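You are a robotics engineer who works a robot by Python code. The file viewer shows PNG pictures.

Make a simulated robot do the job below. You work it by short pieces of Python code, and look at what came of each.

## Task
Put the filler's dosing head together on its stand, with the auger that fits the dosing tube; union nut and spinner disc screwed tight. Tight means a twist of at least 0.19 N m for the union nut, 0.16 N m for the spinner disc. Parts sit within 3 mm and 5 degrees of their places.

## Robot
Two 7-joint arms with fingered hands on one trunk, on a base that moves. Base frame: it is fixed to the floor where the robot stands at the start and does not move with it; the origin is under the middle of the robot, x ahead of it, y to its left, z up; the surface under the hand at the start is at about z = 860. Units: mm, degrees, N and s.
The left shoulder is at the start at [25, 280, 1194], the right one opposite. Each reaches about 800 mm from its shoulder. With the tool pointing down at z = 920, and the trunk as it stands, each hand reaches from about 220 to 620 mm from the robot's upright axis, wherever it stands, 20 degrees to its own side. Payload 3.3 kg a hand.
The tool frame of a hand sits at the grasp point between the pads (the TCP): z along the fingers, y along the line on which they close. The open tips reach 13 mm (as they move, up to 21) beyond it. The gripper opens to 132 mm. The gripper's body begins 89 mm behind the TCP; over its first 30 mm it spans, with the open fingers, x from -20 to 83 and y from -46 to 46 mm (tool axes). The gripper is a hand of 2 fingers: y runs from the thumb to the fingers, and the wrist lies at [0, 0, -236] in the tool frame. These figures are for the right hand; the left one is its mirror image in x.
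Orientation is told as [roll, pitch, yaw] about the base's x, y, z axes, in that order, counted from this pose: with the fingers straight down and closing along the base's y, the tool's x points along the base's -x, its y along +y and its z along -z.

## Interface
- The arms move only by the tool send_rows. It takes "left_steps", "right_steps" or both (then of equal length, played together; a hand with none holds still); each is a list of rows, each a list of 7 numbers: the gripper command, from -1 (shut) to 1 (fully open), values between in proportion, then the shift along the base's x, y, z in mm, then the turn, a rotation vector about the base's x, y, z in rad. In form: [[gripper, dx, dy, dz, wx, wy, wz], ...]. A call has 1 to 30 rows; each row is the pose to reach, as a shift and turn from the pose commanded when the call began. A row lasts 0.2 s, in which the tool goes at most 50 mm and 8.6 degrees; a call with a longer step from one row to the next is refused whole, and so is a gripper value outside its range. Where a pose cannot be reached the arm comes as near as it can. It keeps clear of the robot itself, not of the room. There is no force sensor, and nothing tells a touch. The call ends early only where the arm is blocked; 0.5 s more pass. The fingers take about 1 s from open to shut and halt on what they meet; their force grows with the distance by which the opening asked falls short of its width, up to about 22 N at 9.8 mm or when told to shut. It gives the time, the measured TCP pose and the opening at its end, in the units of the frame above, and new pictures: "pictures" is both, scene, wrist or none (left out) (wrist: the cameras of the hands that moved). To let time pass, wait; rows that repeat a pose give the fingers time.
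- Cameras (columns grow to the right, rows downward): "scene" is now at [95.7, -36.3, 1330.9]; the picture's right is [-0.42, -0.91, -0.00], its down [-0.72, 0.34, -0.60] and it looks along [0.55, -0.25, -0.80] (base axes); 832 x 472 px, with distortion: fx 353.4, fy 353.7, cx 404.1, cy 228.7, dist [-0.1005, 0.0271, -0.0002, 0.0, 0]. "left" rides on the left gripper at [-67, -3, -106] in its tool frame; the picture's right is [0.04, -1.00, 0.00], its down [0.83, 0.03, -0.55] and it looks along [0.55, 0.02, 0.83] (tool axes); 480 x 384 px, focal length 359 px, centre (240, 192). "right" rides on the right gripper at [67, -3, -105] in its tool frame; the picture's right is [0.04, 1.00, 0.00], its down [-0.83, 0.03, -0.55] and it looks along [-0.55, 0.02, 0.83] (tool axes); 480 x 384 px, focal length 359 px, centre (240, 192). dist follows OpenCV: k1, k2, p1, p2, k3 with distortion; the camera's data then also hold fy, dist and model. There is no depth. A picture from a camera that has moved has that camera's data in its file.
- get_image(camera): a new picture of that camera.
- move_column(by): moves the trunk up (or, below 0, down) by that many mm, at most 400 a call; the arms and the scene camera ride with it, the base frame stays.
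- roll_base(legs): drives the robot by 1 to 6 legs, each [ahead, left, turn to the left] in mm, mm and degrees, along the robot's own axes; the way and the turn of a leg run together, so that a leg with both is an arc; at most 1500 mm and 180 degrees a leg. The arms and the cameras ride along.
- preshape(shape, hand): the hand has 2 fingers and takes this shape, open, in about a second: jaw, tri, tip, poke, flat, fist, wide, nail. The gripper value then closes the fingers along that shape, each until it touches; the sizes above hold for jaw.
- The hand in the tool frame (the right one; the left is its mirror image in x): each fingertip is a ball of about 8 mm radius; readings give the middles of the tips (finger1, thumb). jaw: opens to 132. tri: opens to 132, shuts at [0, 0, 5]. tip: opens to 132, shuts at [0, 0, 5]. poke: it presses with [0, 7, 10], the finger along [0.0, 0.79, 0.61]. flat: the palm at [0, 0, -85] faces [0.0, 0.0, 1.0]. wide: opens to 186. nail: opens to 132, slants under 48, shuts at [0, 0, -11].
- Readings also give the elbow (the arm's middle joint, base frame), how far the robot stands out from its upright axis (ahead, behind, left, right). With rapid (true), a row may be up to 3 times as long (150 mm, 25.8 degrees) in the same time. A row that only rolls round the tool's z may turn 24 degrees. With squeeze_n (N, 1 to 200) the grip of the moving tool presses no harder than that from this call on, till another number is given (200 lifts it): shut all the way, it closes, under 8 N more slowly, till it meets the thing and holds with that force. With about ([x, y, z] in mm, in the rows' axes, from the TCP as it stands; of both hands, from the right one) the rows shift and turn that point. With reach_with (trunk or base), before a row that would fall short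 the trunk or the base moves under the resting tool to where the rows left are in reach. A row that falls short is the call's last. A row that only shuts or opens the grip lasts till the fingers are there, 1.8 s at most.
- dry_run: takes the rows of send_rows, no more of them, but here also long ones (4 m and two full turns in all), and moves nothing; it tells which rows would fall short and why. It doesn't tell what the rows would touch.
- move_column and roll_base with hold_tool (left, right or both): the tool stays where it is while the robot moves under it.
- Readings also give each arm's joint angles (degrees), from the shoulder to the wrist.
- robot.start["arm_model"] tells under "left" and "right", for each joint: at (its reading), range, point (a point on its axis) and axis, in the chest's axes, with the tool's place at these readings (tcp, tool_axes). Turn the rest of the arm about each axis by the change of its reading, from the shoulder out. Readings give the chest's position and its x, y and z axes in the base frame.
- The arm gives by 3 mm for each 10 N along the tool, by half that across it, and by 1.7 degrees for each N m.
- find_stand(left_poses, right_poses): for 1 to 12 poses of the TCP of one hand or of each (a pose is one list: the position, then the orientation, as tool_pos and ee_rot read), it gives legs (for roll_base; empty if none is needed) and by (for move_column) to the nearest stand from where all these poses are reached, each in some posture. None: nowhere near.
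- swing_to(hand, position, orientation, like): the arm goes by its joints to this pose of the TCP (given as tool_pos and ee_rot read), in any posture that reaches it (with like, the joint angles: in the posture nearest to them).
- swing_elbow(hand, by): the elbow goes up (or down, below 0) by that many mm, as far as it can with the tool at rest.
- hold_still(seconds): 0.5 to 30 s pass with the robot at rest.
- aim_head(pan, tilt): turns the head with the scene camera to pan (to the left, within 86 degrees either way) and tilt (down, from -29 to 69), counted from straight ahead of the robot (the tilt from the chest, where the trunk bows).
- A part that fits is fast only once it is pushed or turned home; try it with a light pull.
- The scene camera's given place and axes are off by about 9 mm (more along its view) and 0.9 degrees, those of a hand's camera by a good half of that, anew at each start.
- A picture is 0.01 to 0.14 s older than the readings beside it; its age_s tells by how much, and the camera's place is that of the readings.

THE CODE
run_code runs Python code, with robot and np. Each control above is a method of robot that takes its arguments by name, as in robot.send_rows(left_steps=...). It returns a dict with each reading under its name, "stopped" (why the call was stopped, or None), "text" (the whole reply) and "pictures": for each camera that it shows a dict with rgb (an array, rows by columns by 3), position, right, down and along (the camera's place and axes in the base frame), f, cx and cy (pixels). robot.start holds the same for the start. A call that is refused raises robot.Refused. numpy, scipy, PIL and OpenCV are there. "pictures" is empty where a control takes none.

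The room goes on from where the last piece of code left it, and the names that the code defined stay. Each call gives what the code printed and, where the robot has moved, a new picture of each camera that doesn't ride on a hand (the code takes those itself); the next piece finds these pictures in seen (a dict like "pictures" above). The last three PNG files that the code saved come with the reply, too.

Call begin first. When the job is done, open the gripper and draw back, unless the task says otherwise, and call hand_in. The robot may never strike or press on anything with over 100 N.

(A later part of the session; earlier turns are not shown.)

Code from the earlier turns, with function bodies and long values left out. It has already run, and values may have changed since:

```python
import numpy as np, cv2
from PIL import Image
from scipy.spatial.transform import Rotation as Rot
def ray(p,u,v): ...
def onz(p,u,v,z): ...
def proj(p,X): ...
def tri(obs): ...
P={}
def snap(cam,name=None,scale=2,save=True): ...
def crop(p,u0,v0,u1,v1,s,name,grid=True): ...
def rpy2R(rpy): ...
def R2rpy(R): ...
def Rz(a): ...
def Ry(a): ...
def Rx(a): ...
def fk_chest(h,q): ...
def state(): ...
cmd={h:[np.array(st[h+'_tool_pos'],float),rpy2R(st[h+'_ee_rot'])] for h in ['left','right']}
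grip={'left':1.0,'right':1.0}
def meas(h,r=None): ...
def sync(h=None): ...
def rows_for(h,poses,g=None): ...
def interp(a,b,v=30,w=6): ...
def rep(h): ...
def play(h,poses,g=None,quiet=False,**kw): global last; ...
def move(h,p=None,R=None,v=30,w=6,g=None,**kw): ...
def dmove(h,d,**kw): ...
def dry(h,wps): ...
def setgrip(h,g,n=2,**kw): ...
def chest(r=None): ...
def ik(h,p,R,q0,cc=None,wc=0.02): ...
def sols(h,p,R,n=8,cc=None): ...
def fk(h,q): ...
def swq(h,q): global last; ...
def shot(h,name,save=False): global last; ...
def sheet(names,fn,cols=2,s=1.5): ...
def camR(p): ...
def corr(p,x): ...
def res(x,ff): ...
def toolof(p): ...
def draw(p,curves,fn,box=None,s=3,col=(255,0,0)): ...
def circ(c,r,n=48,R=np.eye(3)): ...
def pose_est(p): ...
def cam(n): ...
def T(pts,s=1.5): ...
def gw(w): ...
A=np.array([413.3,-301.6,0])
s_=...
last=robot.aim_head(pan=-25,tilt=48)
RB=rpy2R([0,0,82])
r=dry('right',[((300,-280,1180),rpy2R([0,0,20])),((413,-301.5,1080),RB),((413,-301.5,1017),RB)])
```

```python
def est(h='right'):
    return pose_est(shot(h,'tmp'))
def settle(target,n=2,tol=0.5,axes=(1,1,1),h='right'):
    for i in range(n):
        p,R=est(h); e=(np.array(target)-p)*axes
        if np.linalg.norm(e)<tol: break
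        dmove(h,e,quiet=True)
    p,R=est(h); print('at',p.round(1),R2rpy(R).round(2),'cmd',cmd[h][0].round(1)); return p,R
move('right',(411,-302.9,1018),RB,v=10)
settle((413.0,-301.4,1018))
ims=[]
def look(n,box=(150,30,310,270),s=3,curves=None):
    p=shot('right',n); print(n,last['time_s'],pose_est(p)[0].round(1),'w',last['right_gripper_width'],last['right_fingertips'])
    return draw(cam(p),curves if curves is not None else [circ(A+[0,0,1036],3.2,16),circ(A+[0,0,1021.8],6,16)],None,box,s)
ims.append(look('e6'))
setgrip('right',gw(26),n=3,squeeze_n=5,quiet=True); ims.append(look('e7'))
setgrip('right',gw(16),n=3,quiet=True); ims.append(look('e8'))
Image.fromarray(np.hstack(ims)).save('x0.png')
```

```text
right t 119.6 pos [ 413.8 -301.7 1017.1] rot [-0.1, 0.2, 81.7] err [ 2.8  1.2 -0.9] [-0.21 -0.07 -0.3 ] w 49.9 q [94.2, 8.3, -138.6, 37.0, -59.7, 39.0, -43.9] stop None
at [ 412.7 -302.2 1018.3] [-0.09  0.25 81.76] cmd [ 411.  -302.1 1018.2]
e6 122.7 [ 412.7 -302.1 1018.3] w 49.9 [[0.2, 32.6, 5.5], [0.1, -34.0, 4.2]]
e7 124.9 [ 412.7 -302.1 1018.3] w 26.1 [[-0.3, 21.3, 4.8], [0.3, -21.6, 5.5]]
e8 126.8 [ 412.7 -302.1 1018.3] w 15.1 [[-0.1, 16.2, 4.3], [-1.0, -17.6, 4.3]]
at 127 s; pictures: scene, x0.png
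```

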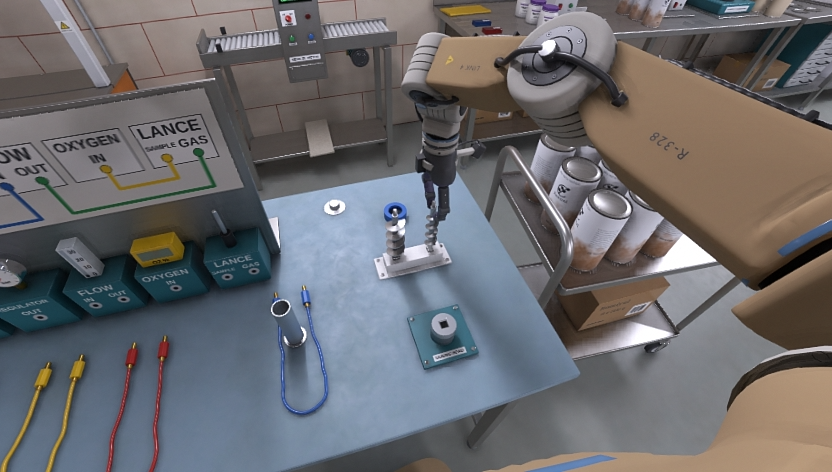

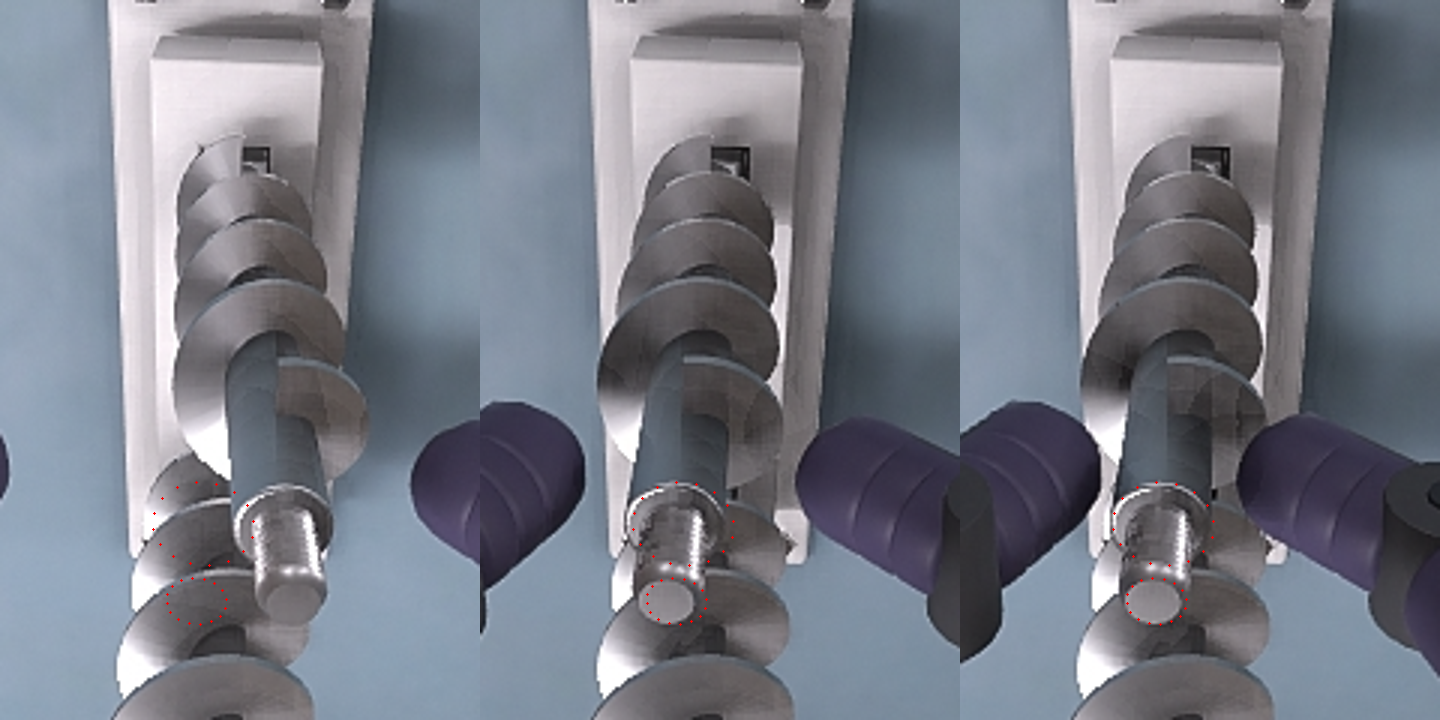

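```python
ims=[]
setgrip('right',-1,n=3,squeeze_n=6,quiet=True); ims.append(look('e9'))
dmove('right',(0,0,5),v=1.5,quiet=True); ims.append(look('e10'))
robot.hold_still(seconds=2); ims.append(look('e11'))
Image.fromarray(np.hstack(ims)).save('x0.png')
```

```text
e9 128.7 [ 412.3 -302.6 1017.5] w 7.2 [[-0.3, 12.3, 5.3], [-0.5, -11.9, 4.4]]
e10 130.3 [ 412.3 -301.8 1023.9] w 7.2 [[-0.3, 12.3, 5.3], [-0.5, -11.9, 4.4]]
e11 132.8 [ 412.3 -301.8 1023.9] w 7.2 [[-0.3, 12.3, 5.3], [-0.5, -11.9, 4.4]]
at 133 s; pictures: scene, x0.png
```

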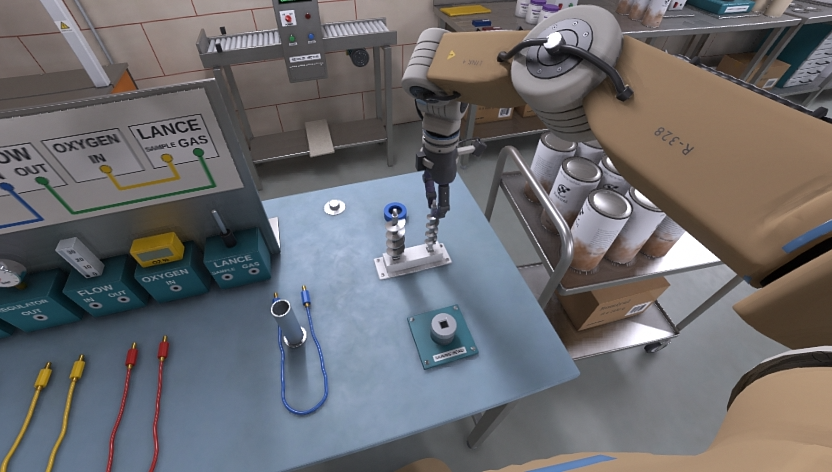

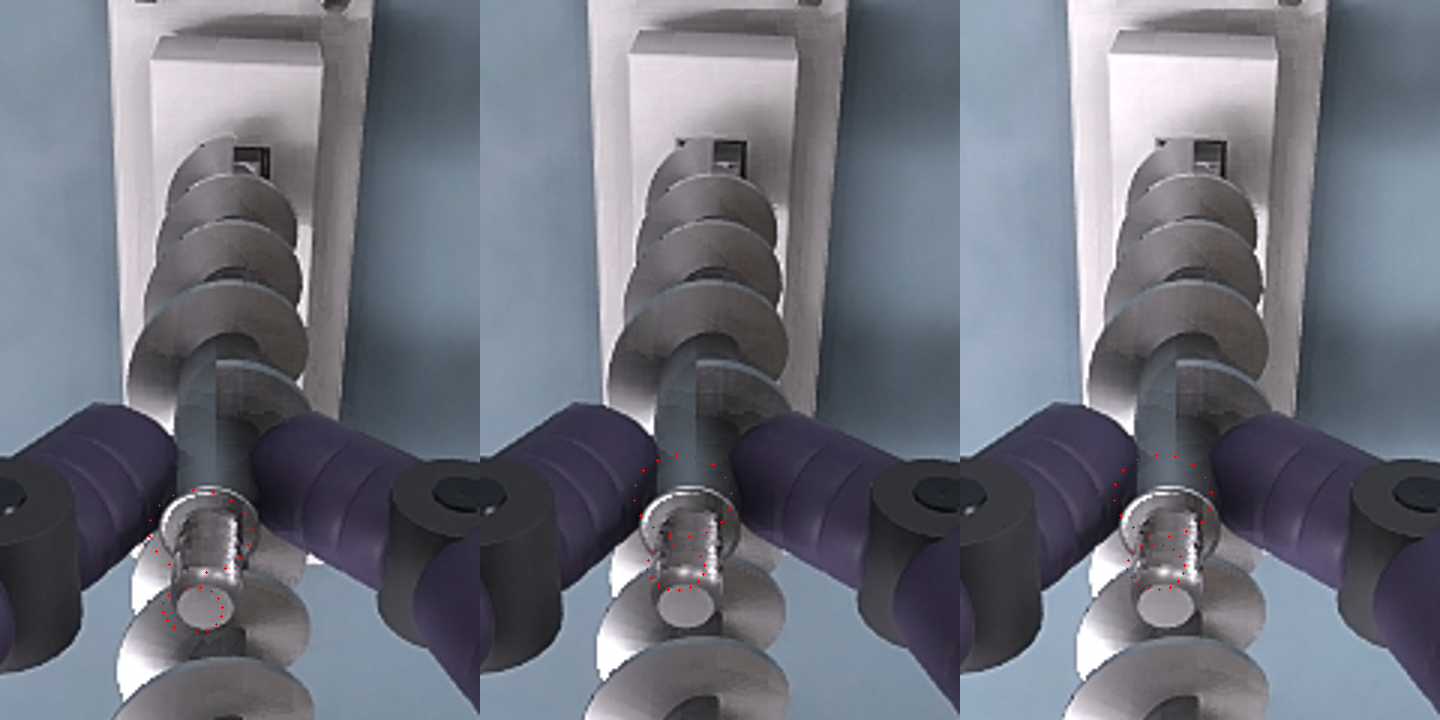

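```python
def shift(a,b,box):
    u0,v0,u1,v1=box
    ga=cv2.cvtColor(P[a]['rgb'],cv2.COLOR_RGB2GRAY).astype(np.float32); gb=cv2.cvtColor(P[b]['rgb'],cv2.COLOR_RGB2GRAY).astype(np.float32)
    m=cv2.matchTemplate(gb[v0-12:v1+12,u0-12:u1+12],ga[v0:v1,u0:u1],cv2.TM_CCOEFF_NORMED)
    y,x=np.unravel_index(m.argmax(),m.shape)
    def sp(a,b,c): return 0.5*(a-c)/(a-2*b+c)
    dx=sp(*m[y,x-1:x+2]) if 0<x<24 else 0; dy=sp(*m[y-1:y+2,x]) if 0<y<24 else 0
    return round(x+dx-12,2),round(y+dy-12,2),round(float(m.max()),2)
TB=(203,192,237,240)
ims=[]
dmove('right',(0,0,8),v=2,quiet=True); ims.append(look('e12',curves=[])); print(shift('e9','e12',TB))
if last['right_gripper_width']>6:
    dmove('right',(0,0,15),v=3,quiet=True); ims.append(look('e13',curves=[])); print(shift('e9','e13',TB))
if last['right_gripper_width']>6:
    dmove('right',(0,0,15),v=4,quiet=True); ims.append(look('e14',curves=[])); print(shift('e9','e14',TB))
Image.fromarray(np.hstack(ims)).save('x0.png')
s_=snap('scene',save=False); crop(s_,370,170,480,290,7,'x1')
```

```text
e12 134.5 [ 411.8 -302.1 1032.4] w 7.1 [[-0.3, 12.3, 5.3], [-0.5, -11.9, 4.4]]
(np.float64(0.07), np.float64(-0.15), 0.84)
e13 136.3 [ 411.5 -302.4 1046.3] w 7.1 [[-0.3, 12.3, 5.3], [-0.5, -11.9, 4.4]]
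(np.float64(0.1), np.float64(-0.16), 0.89)
e14 137.9 [ 413.  -301.9 1061.1] w 7.1 [[-0.3, 12.3, 5.3], [-0.5, -11.9, 4.4]]
(np.float64(0.03), np.float64(-0.06), 0.76)
at 138 s; pictures: scene, x0.png, x1.png
```

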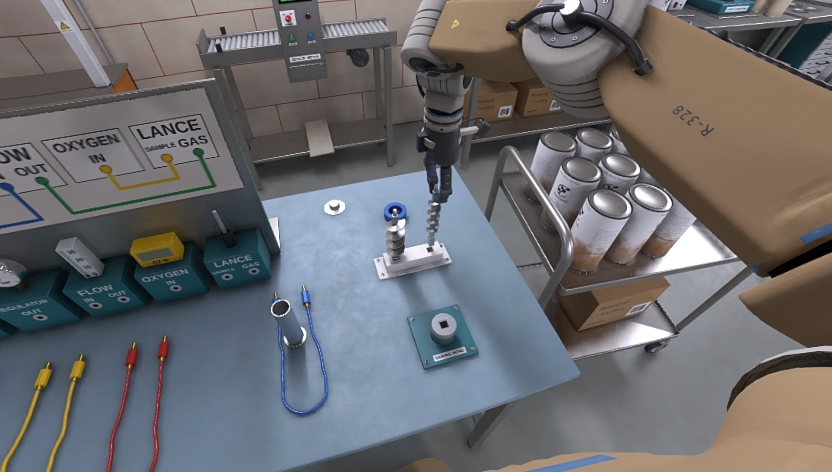

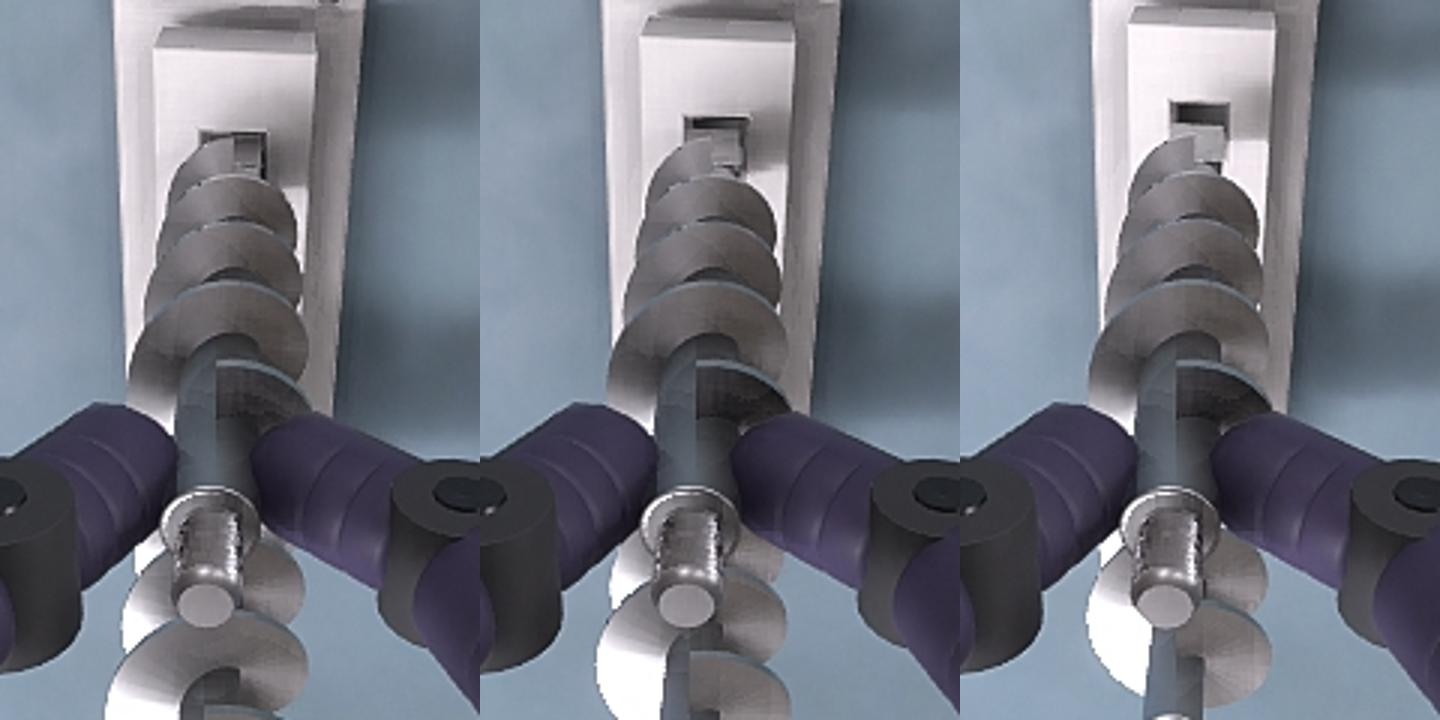

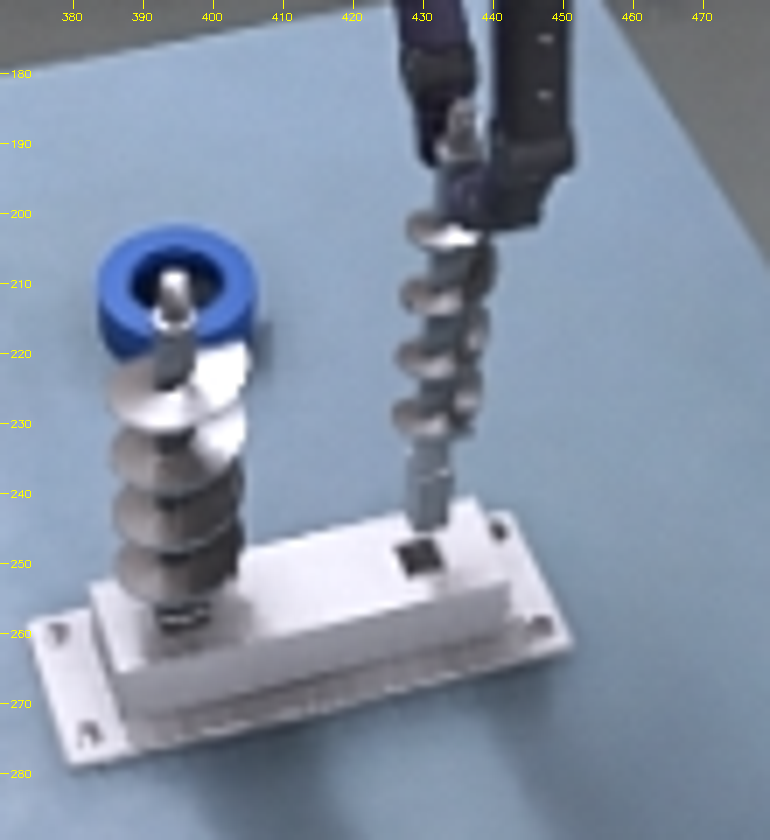

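```python
def smooth(h,p,R=None,v=15,w=4,**kw):
    p0,Ra=cmd[h]; p=np.array(p,float); R=Ra if R is None else R
    rv=Rot.from_matrix(R@Ra.T).as_rotvec()
    n=int(max(2,np.ceil(1.57*np.linalg.norm(p-p0)/v),np.ceil(1.57*np.degrees(np.linalg.norm(rv))/w)))
    ts=(1-np.cos(np.pi*np.arange(1,n+1)/n))/2
    return play(h,[(p0+(p-p0)*t,Rot.from_rotvec(rv*t).as_matrix()@Ra) for t in ts],**kw)
r=dry('right',[((411,-302,1085),RB),((229,-236,1085),RB),((229,-236,1030),RB)])
smooth('right',(411,-302,1085),v=6)
smooth('right',(229,-236,1085),v=14)
settle((229.3,-236.1,1080))
p=shot('right','e15'); print(shift('e9','e15',TB))
def sq(c,a,yaw=-8,n=5):
    pts=[]
    for t in np.linspace(-1,1,n)[:-1]: pts+=[(t,-1),(1,t),(-t,1),(-1,-t)]
    return np.array(c)+(np.c_[np.array(pts)*a/2,np.zeros(len(pts))])@Rz(yaw).T
SO=np.array([230.2,-235.3,0])
a=draw(cam(p),[sq(SO+[0,0,910],16),circ(SO+[0,0,910],23)],None,(180,20,280,140),7)
b=draw(cam('e14'),[sq([413.1,-301.4,890],14)],None,(180,20,280,140),7)
Image.fromarray(np.hstack([a,b])).save('x0.png')
s_=snap('scene',save=False); crop(s_,390,220,500,370,6,'x1')
```

```text
3 rows: every row is in reach
right fingertips at the last pose, as now bent (base frame): [[218.0, -234.0, 1026.0], [242.0, -238.0, 1026.0]]
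right t 139.5 pos [ 411.7 -302.6 1085.6] rot [-0.1, 0.2, 81.7] err [ 0.7 -0.6  0.6] [-0.21 -0.07 -0.3 ] w 7.1 q [103.4, 9.4, -138.1, 41.9, -66.2, 41.7, -45.8] stop None
right t 144.8 pos [ 228.1 -236.2 1086.1] rot [0.1, 0.4, 81.8] err [-0.9 -0.2  1.1] [-0.38  0.16 -0.2 ] w 7.1 q [110.9, 32.3, -113.7, 116.2, -71.6, 10.4, 0.2] stop None
at [ 230.  -237.2 1079.1] [ 0.16  0.31 81.78] cmd [ 228.7 -236.6 1078.5]
(np.float64(0.3), np.float64(0.19), 0.68)
at 148 s; pictures: scene, x0.png, x1.png
```

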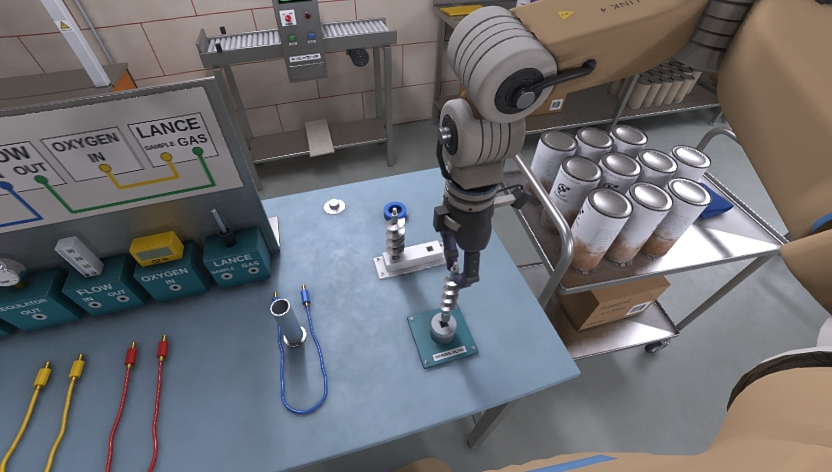

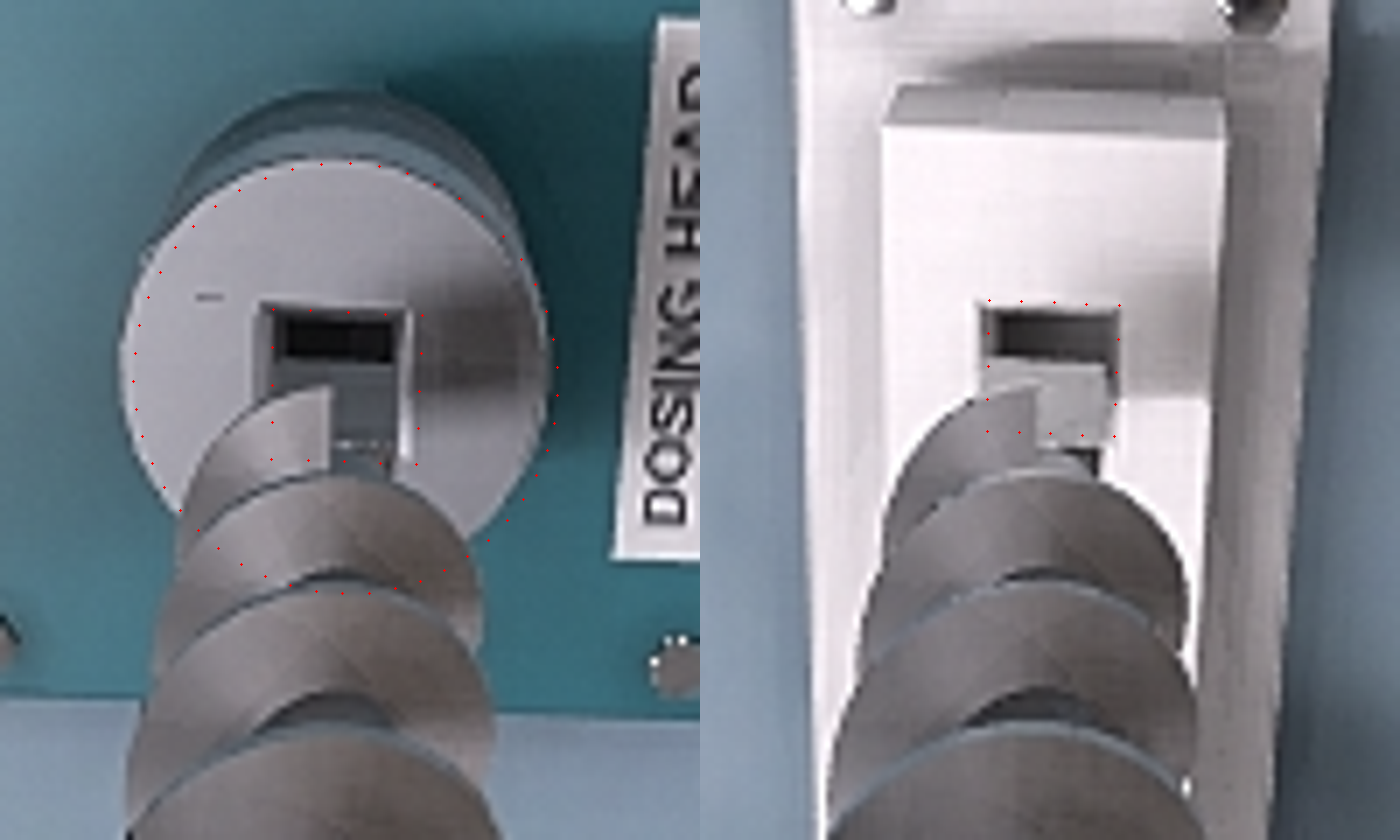

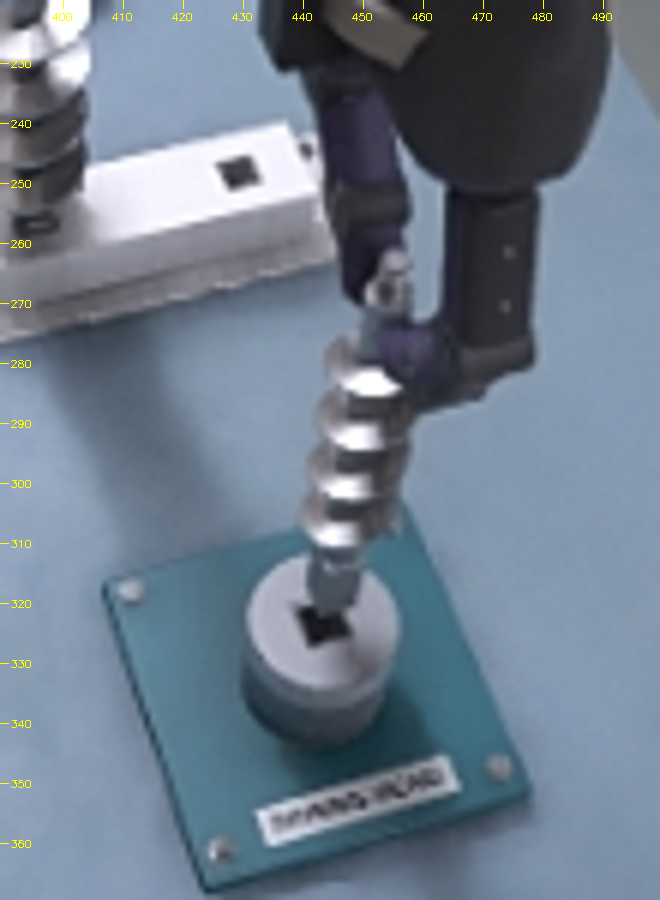

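```python
ims=[]
def lk(n,box=(190,30,270,130),s=6):
    p=shot('right',n); print(n,last['time_s'],pose_est(p)[0].round(1),'cmd',cmd['right'][0].round(1),'w',last['right_gripper_width'],shift('e9',n,TB))
    return draw(cam(p),[],None,box,s)
dmove('right',(0.4,0,-10),v=2.5,quiet=True); ims.append(lk('e16'))
dmove('right',(0,0,-5),v=1.5,quiet=True); ims.append(lk('e17'))
Image.fromarray(np.hstack(ims)).save('x0.png')
s_=snap('scene',save=False); crop(s_,415,285,475,350,12,'x1')
```

```text
e16 149.9 [ 229.7 -237.  1068.5] cmd [ 229.1 -236.6 1068.5] w 7.1 (np.float64(0.24), np.float64(0.06), 0.71)
e17 151.5 [ 229.2 -236.8 1063.9] cmd [ 229.1 -236.6 1063.5] w 7.1 (np.float64(0.32), np.float64(0.18), 0.68)
at 152 s; pictures: scene, x0.png, x1.png
```

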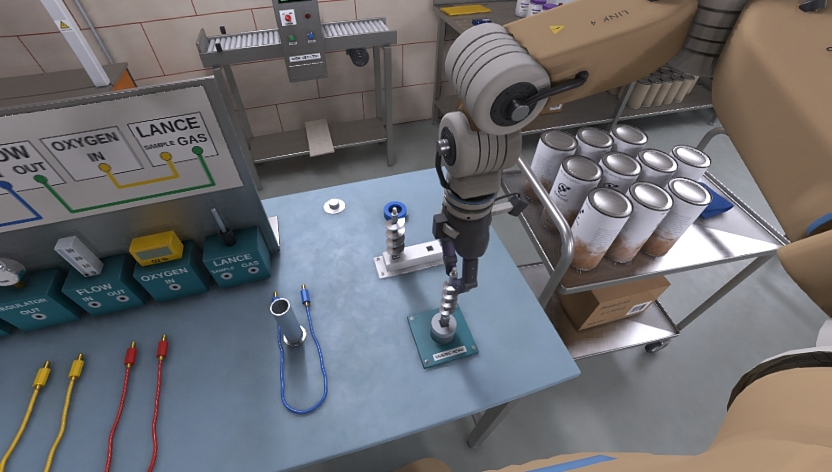

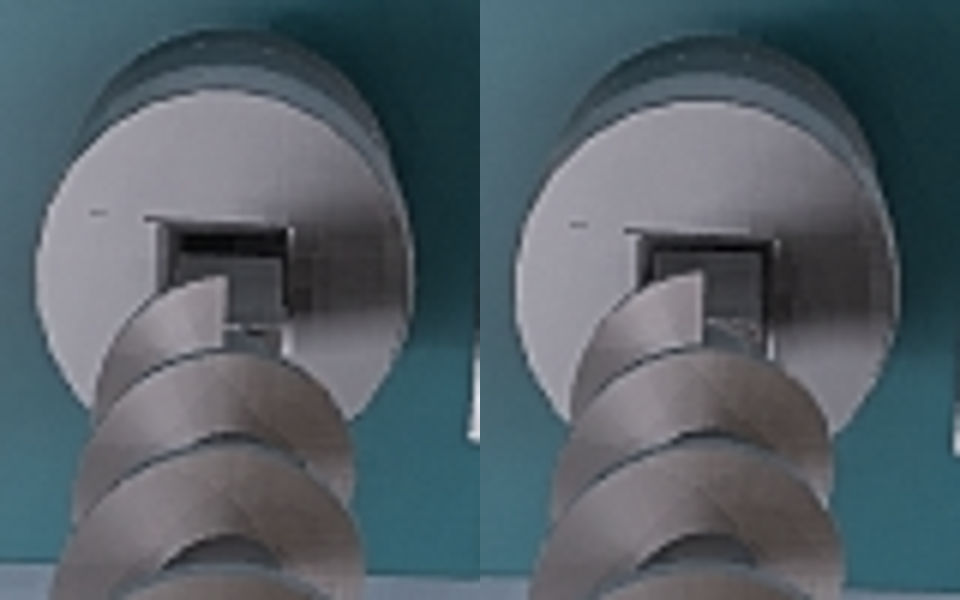

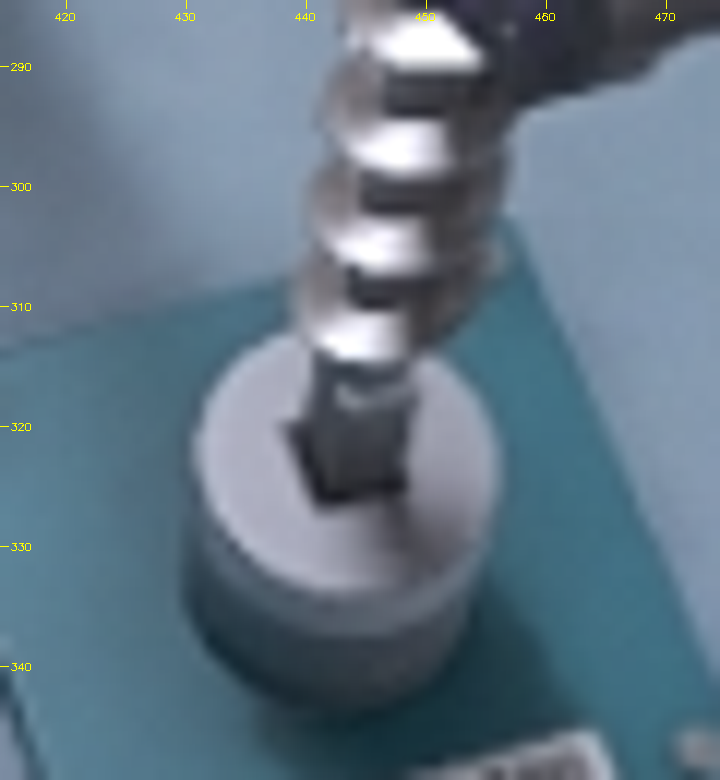

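```python
ims=[]
for i in range(6):
    dmove('right',(0,0,-4),v=1.4,quiet=True); ims.append(lk('e2%d'%i,s=4))
    sh=shift('e9','e2%d'%i,TB)
    if abs(sh[1])>1.2 or abs(sh[0])>1.5 or last['right_gripper_width']<6: break
while len(ims)%3: ims.append(ims[0]*0)
Image.fromarray(np.vstack([np.hstack(ims[i:i+3]) for i in range(0,len(ims),3)])).save('x0.png')
s_=snap('scene',save=False); crop(s_,415,255,485,350,9,'x1')
```

```text
e20 153.0 [ 229.9 -235.1 1060.5] cmd [ 229.1 -236.6 1059.5] w 7.1 (np.float64(0.25), np.float64(0.15), 0.68)
e21 154.3 [ 230.1 -235.6 1055.5] cmd [ 229.1 -236.6 1055.5] w 7.1 (np.float64(0.24), np.float64(0.23), 0.68)
e22 155.8 [ 229.9 -237.1 1053. ] cmd [ 229.1 -236.6 1051.5] w 7.1 (np.float64(0.31), np.float64(0.12), 0.68)
e23 157.4 [ 229.8 -235.6 1048.5] cmd [ 229.1 -236.6 1047.5] w 7.1 (np.float64(0.29), np.float64(0.29), 0.66)
e24 158.9 [ 229.3 -236.9 1043.8] cmd [ 229.1 -236.6 1043.5] w 7.1 (np.float64(0.26), np.float64(0.13), 0.69)
e25 160.4 [ 230.1 -236.5 1040.7] cmd [ 229.1 -236.6 1039.5] w 7.1 (np.float64(0.34), np.float64(0.13), 0.68)
at 160 s; pictures: scene, x0.png, x1.png
```

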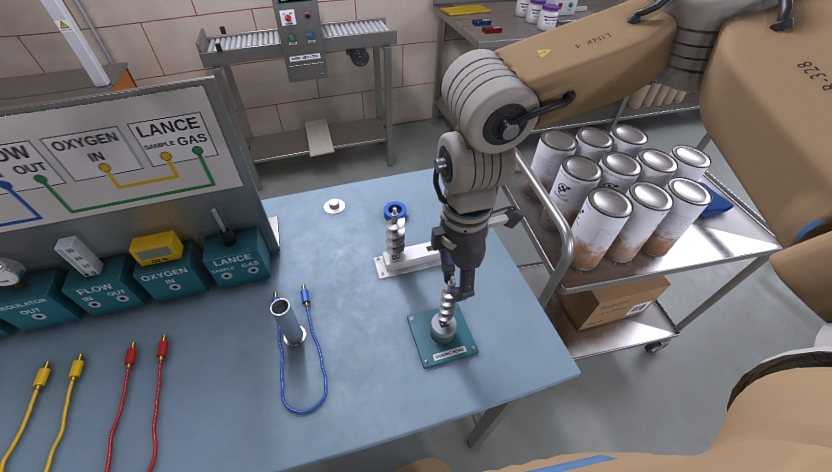

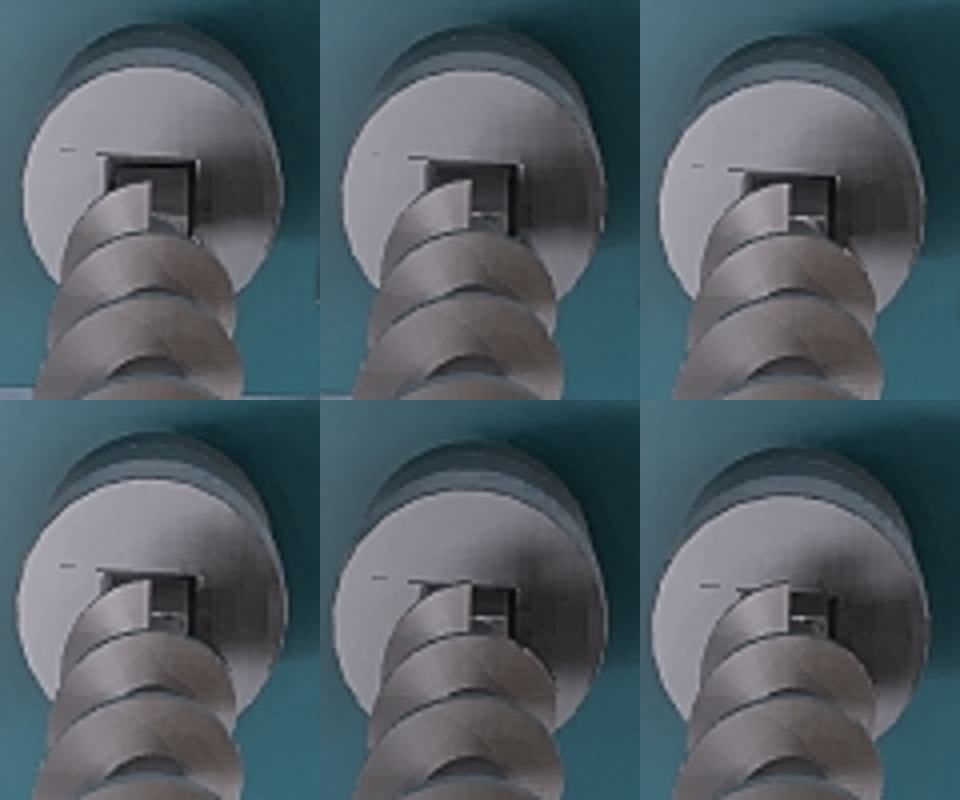

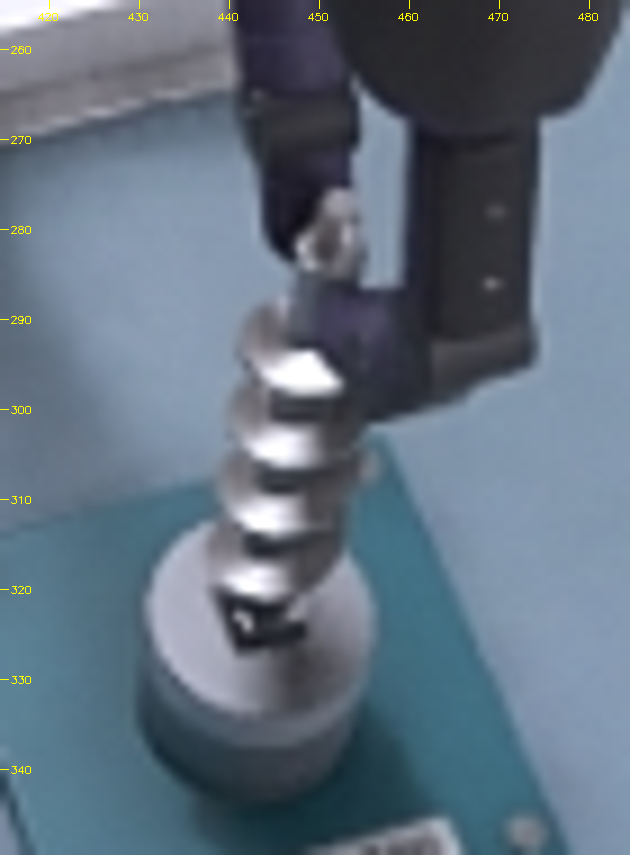

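```python
ims=[]
for i in range(6):
    dmove('right',(0,0,-1.5),v=0.8,quiet=True); ims.append(lk('e3%d'%i,box=(170,40,280,260),s=3))
    sh=shift('e9','e3%d'%i,TB)
    if abs(sh[1])>1.5 or abs(sh[0])>1.5 or last['right_gripper_width']<6: break
Image.fromarray(np.hstack(ims)).save('x0.png')
s_=snap('scene',save=False); crop(s_,415,255,485,350,9,'x1')
```

```text
e30 161.5 [ 231.  -236.3 1039.3] cmd [ 229.1 -236.6 1038. ] w 7.1 (np.float64(0.27), np.float64(0.14), 0.68)
e31 162.7 [ 230.1 -235.7 1037.5] cmd [ 229.1 -236.6 1036.5] w 7.1 (np.float64(0.3), np.float64(0.29), 0.66)
e32 163.7 [ 230.  -236.5 1037.6] cmd [ 229.1 -236.6 1035. ] w 7.1 (np.float64(0.29), np.float64(0.16), 0.68)
e33 164.8 [ 229.  -236.5 1034.3] cmd [ 229.1 -236.6 1033.5] w 7.1 (np.float64(0.28), np.float64(0.16), 0.68)
e34 165.8 [ 230.7 -237.2 1033.7] cmd [ 229.1 -236.6 1032. ] w 7.1 (np.float64(0.32), np.float64(0.19), 0.66)
e35 166.9 [ 230.3 -236.6 1033.1] cmd [ 229.1 -236.6 1030.5] w 7.2 (np.float64(0.19), np.float64(1.37), 0.64)
at 167 s; pictures: scene, x0.png, x1.png
```

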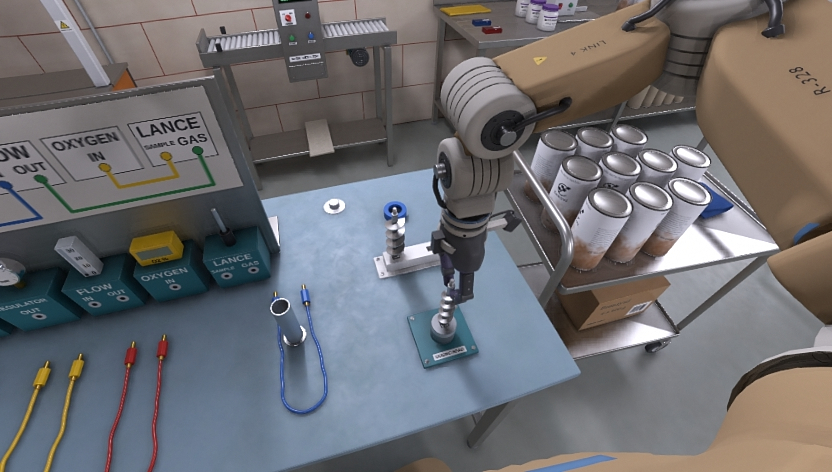

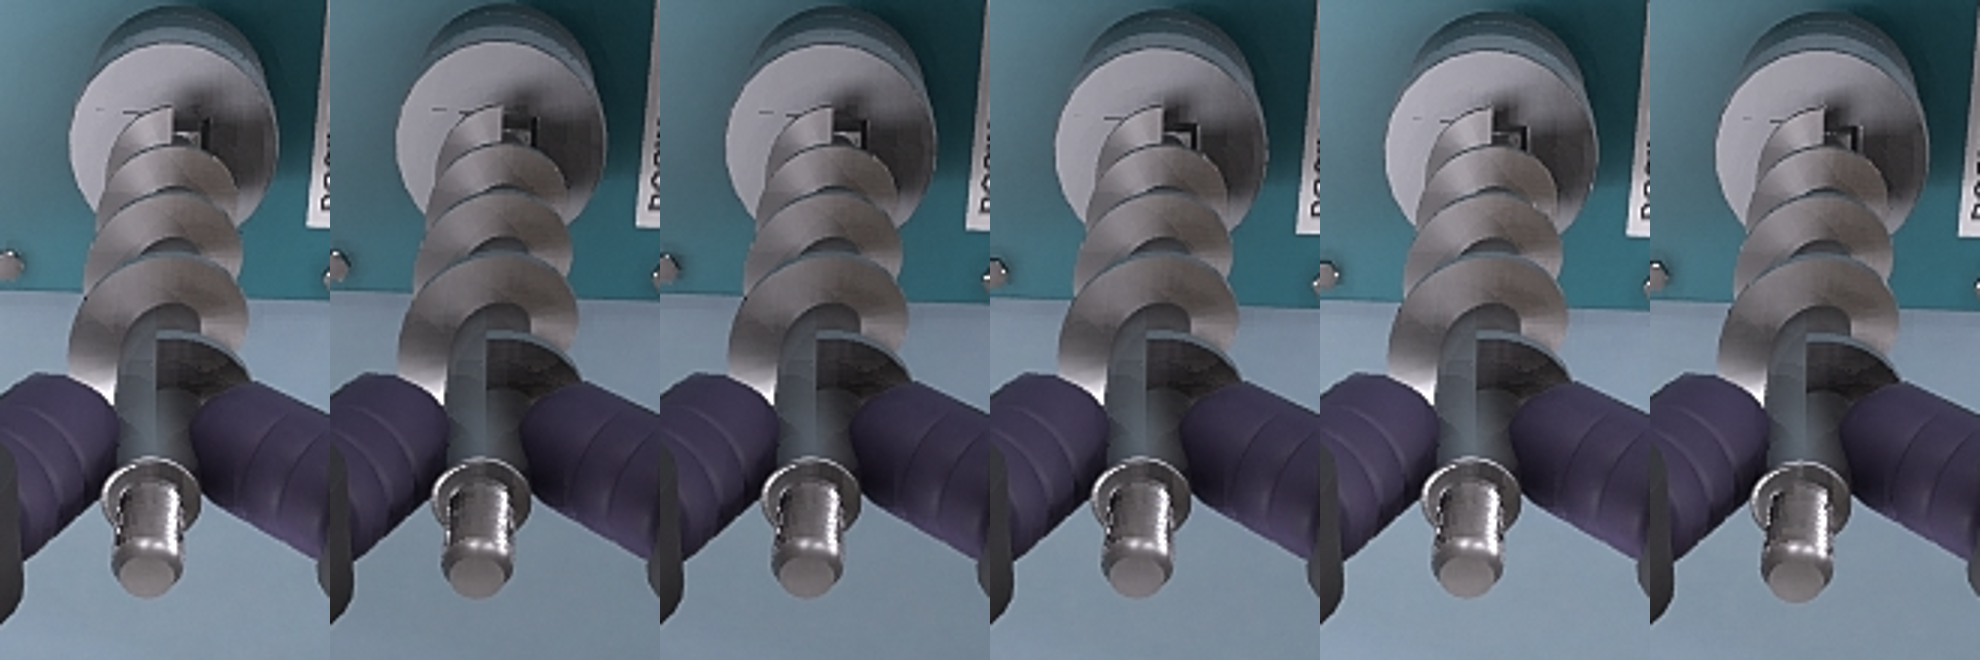

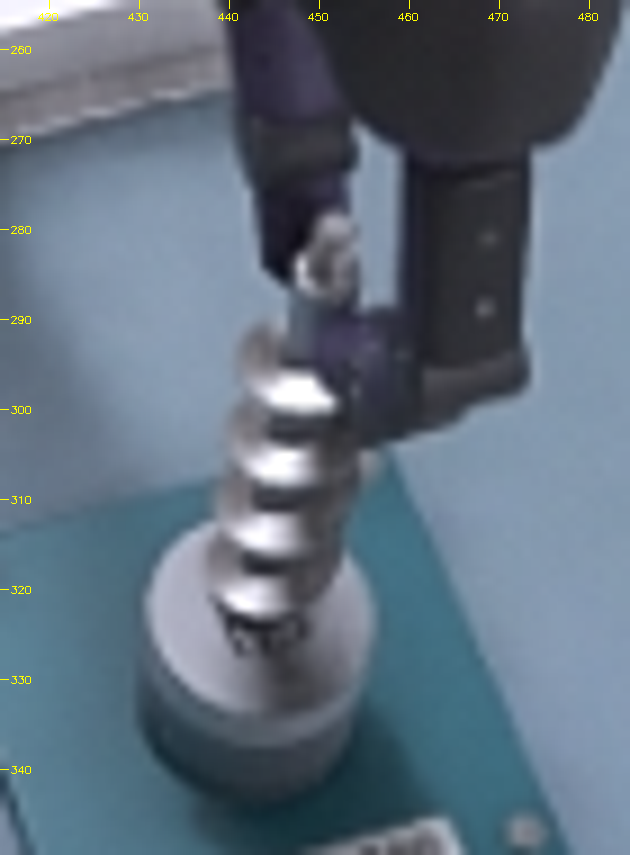

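```python
ims=[]
dmove('right',(0,0,-2),v=0.8,quiet=True); ims.append(lk('e36',box=(170,40,280,260),s=3))
setgrip('right',gw(45),n=4,quiet=True); ims.append(lk('e37',box=(170,40,280,260),s=3))
dmove('right',(0,0,50),v=12)
p=shot('right','e38'); ims.append(draw(cam(p),[circ(SO+[0,0,1051],3.2,16),circ(SO+[0,0,1037],6,16)],None,(170,20,280,240),3))
Image.fromarray(np.hstack(ims)).save('x0.png')
move('right',(190,-300,1050),rpy2R([0,-20,60]),w=6)
shot('right','h0')
move('right',(150,-240,1050),rpy2R([0,-15,0]),w=6)
shot('right','h1')
sheet(['h0','h1'],'sh1',s=2)
```

```text
e36 168.2 [ 230.5 -236.4 1032.3] cmd [ 229.1 -236.6 1028.5] w 7.2 (np.float64(-0.25), np.float64(2.71), 0.66)
e37 170.5 [ 229.1 -237.1 1029.3] cmd [ 229.1 -236.6 1028.5] w 45.7 (np.float64(-4.08), np.float64(6.85), 0.52)
right t 171.9 pos [ 231.3 -236.8 1080. ] rot [0.1, 0.3, 81.8] err [ 2.2 -0.2  1.5] [-0.28  0.14 -0.2 ] w 45.7 q [110.4, 32.3, -114.4, 115.7, -71.0, 9.8, -0.4] stop None
right t 174.0 pos [ 189.6 -301.1 1051. ] rot [-0.2, -19.9, 59.9] err [-0.4 -1.1  1. ] [-0.18 -0.11 -0.17] w 45.7 q [105.6, 70.8, -117.9, 132.1, -56.7, -5.0, -2.1] stop None
right t 176.4 pos [ 171.  -269.5 1049.2] rot [0.7, -17.2, 28.6] err [ 21.  -29.5  -0.8] [ 1.21 -1.99 28.79] w 45.8 q [123.0, 45.5, -146.6, 144.3, -41.6, -23.6, 52.0] stop None
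at 177 s; pictures: scene, x0.png, sh1.png
```

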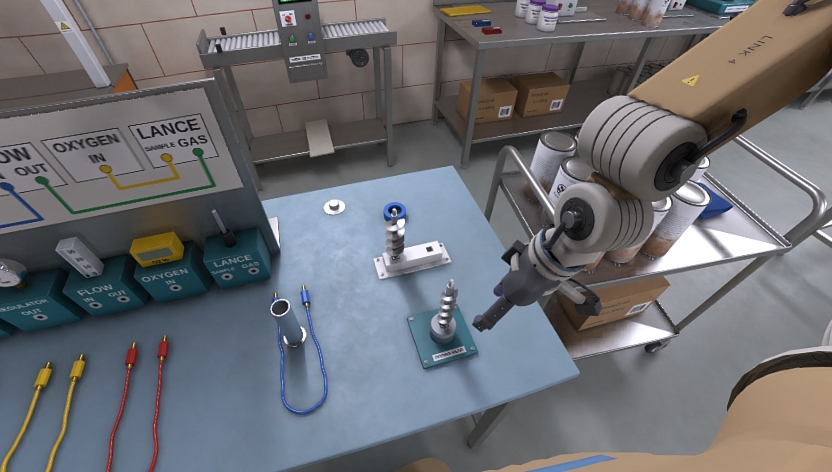

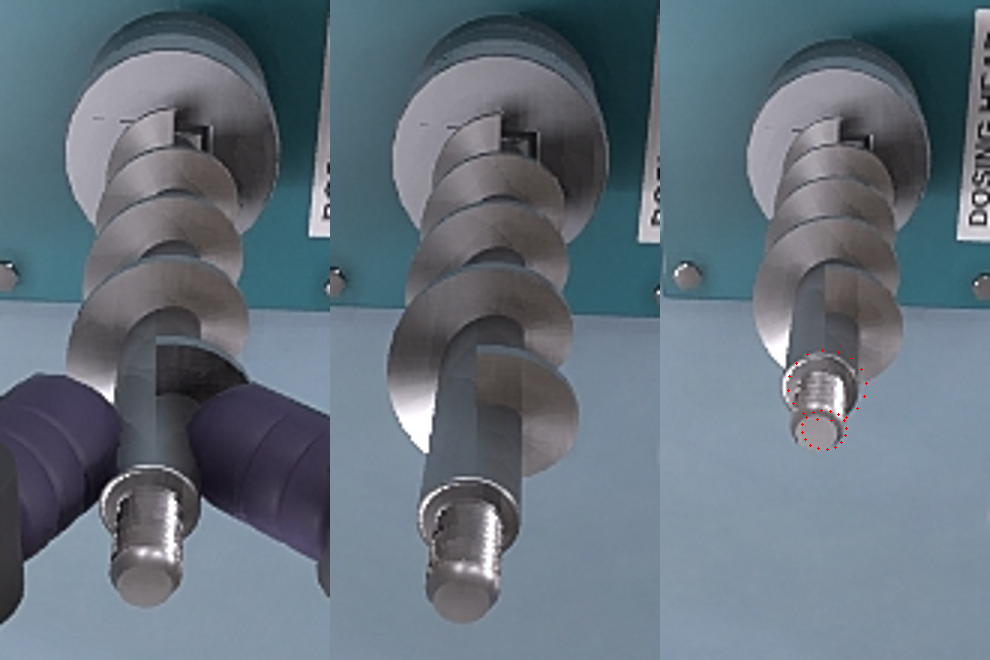

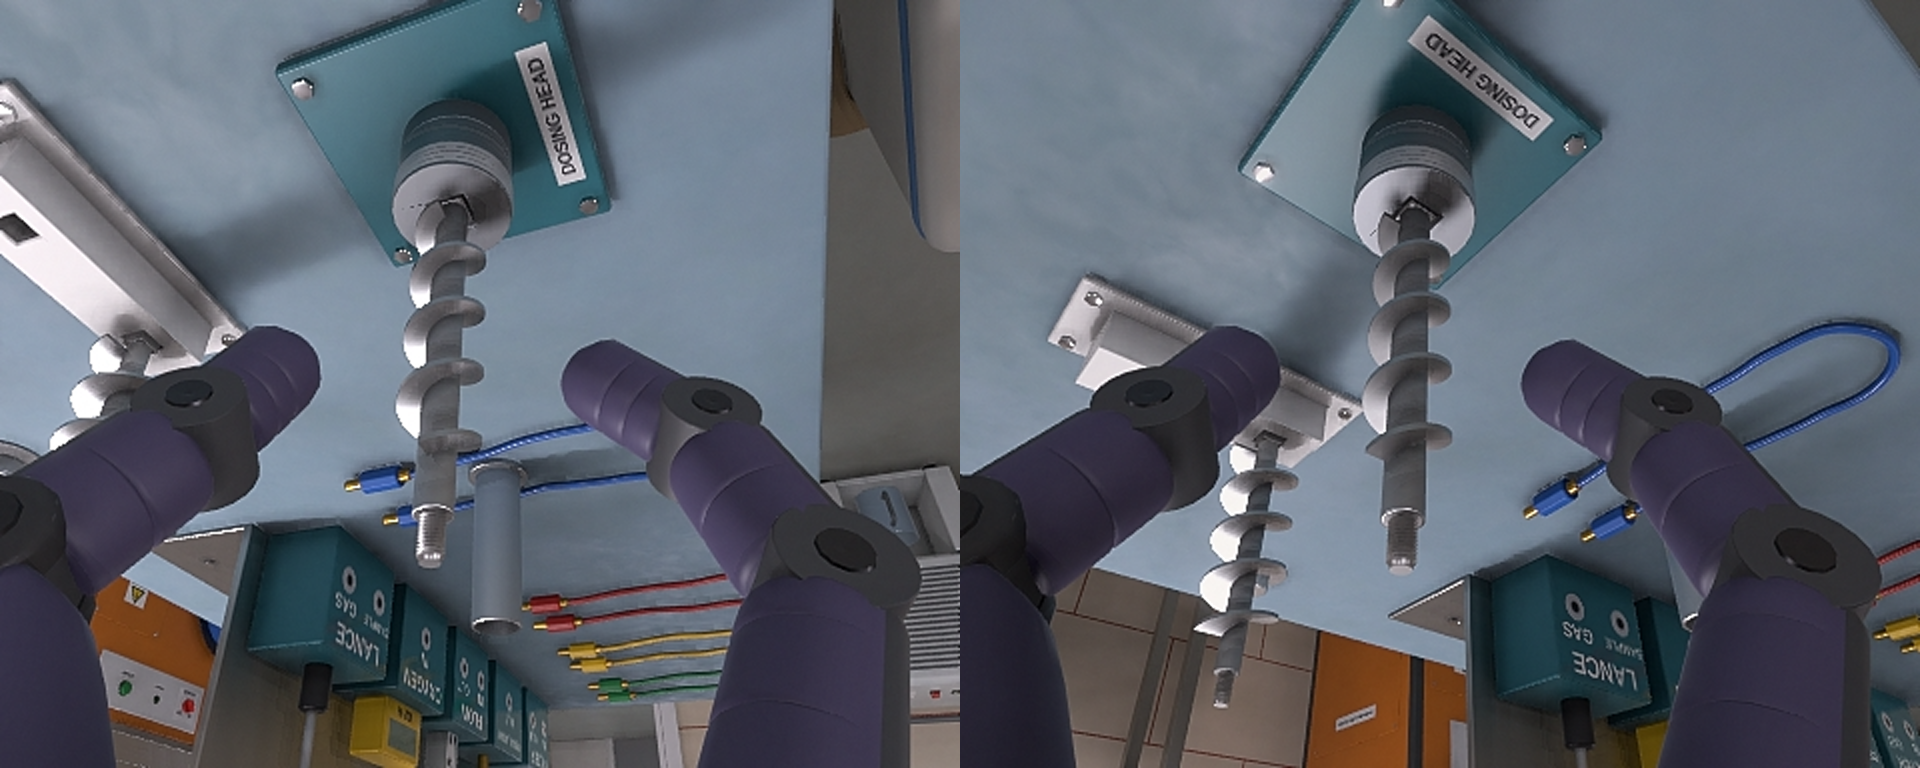

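```python
print('tip',tri([(cam('h0'),430/2,563/2),(cam('h1'),(1401-960)/2,570/2),(cam('e38'),170+(819-660)/3,20+433/3)]))
print('shoulder',T(dict(h0=(432,514),h1=(1403,517)),2))
sync('right')
def play(h,poses,g=None,quiet=False,check=True,**kw):
    global last
    if g is not None: grip[h]=g
    for i in range(0,len(poses),30):
        ch=poses[i:i+30]; rows=rows_for(h,ch)
        if check and (np.abs(np.array(rows)[:,1:4]).max()>12 or np.abs(np.array(rows)[:,4:]).max()>0.05):
            t=robot.dry_run(**{h+'_steps':rows})['text']
            if 'every row' not in t: raise RuntimeError('NOT IN REACH: '+t)
        last=robot.send_rows(**{h+'_steps':rows},**kw)
        cmd[h]=[np.array(ch[-1][0],float),ch[-1][1]]
        p,R=meas(h)
        if last['stopped'] or 'short' in last['text'] or np.linalg.norm(p-cmd[h][0])>12:
            print(last['text']); rep(h); sync(h); raise RuntimeError('stopped or short')
    if not quiet: rep(h)
    return True
dmove('right',(0,0,60),v=15)
move('right',(230,-270,1150),rpy2R([0,-10,40]))
for yaw in [0,40,82]:
    for pit in [0,-15]:
        R=rpy2R([0,pit,yaw]); print(yaw,pit,dry('right',[((343.6,26,1080),R),((343.6,26,960),R)]) is None)
```

```text
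tip (array([ 230.9, -234.9, 1050.9]), array([0.4, 0.3, 0.3]))
shoulder (array([ 231.1, -235.2, 1035.9]), array([0.1, 0.1]))
Traceback (most recent call last):
  File "code39", line 20, in <module>
    dmove('right',(0,0,60),v=15)
    ~~~~~^^^^^^^^^^^^^^^^^^^^^^^
  File "code5", line 38, in dmove
    def dmove(h,d,**kw): return move(h,cmd[h][0]+np.array(d,float),**kw)
                                ~~~~^^^^^^^^^^^^^^^^^^^^^^^^^^^^^^^^^^^^
  File "code5", line 37, in move
    return play(h,interp(cmd[h],(p,R),v,w),g,**kw)
  File "code39", line 12, in play
    if 'every row' not in t: raise RuntimeError('NOT IN REACH: '+t)
                             ^^^^^^^^^^^^^^^^^^^^^^^^^^^^^^^^^^^^^^
RuntimeError: NOT IN REACH: right hand would fall short: row 1, 2, 3, 4 (row 1: joint 3, 4 at its end (1 is at the shoulder); short by 9.0 mm and 0.0 degrees; the last pose is in reach with the trunk moved by 100.0 mm; with reach_with the robot looks for a place from which the rows are in reach)
right fingertips at the last pose, as now bent (base frame): [[158.0, -242.0, 1106.0], [188.0, -296.0, 1105.0]]
at 177 s; pictures: scene
```

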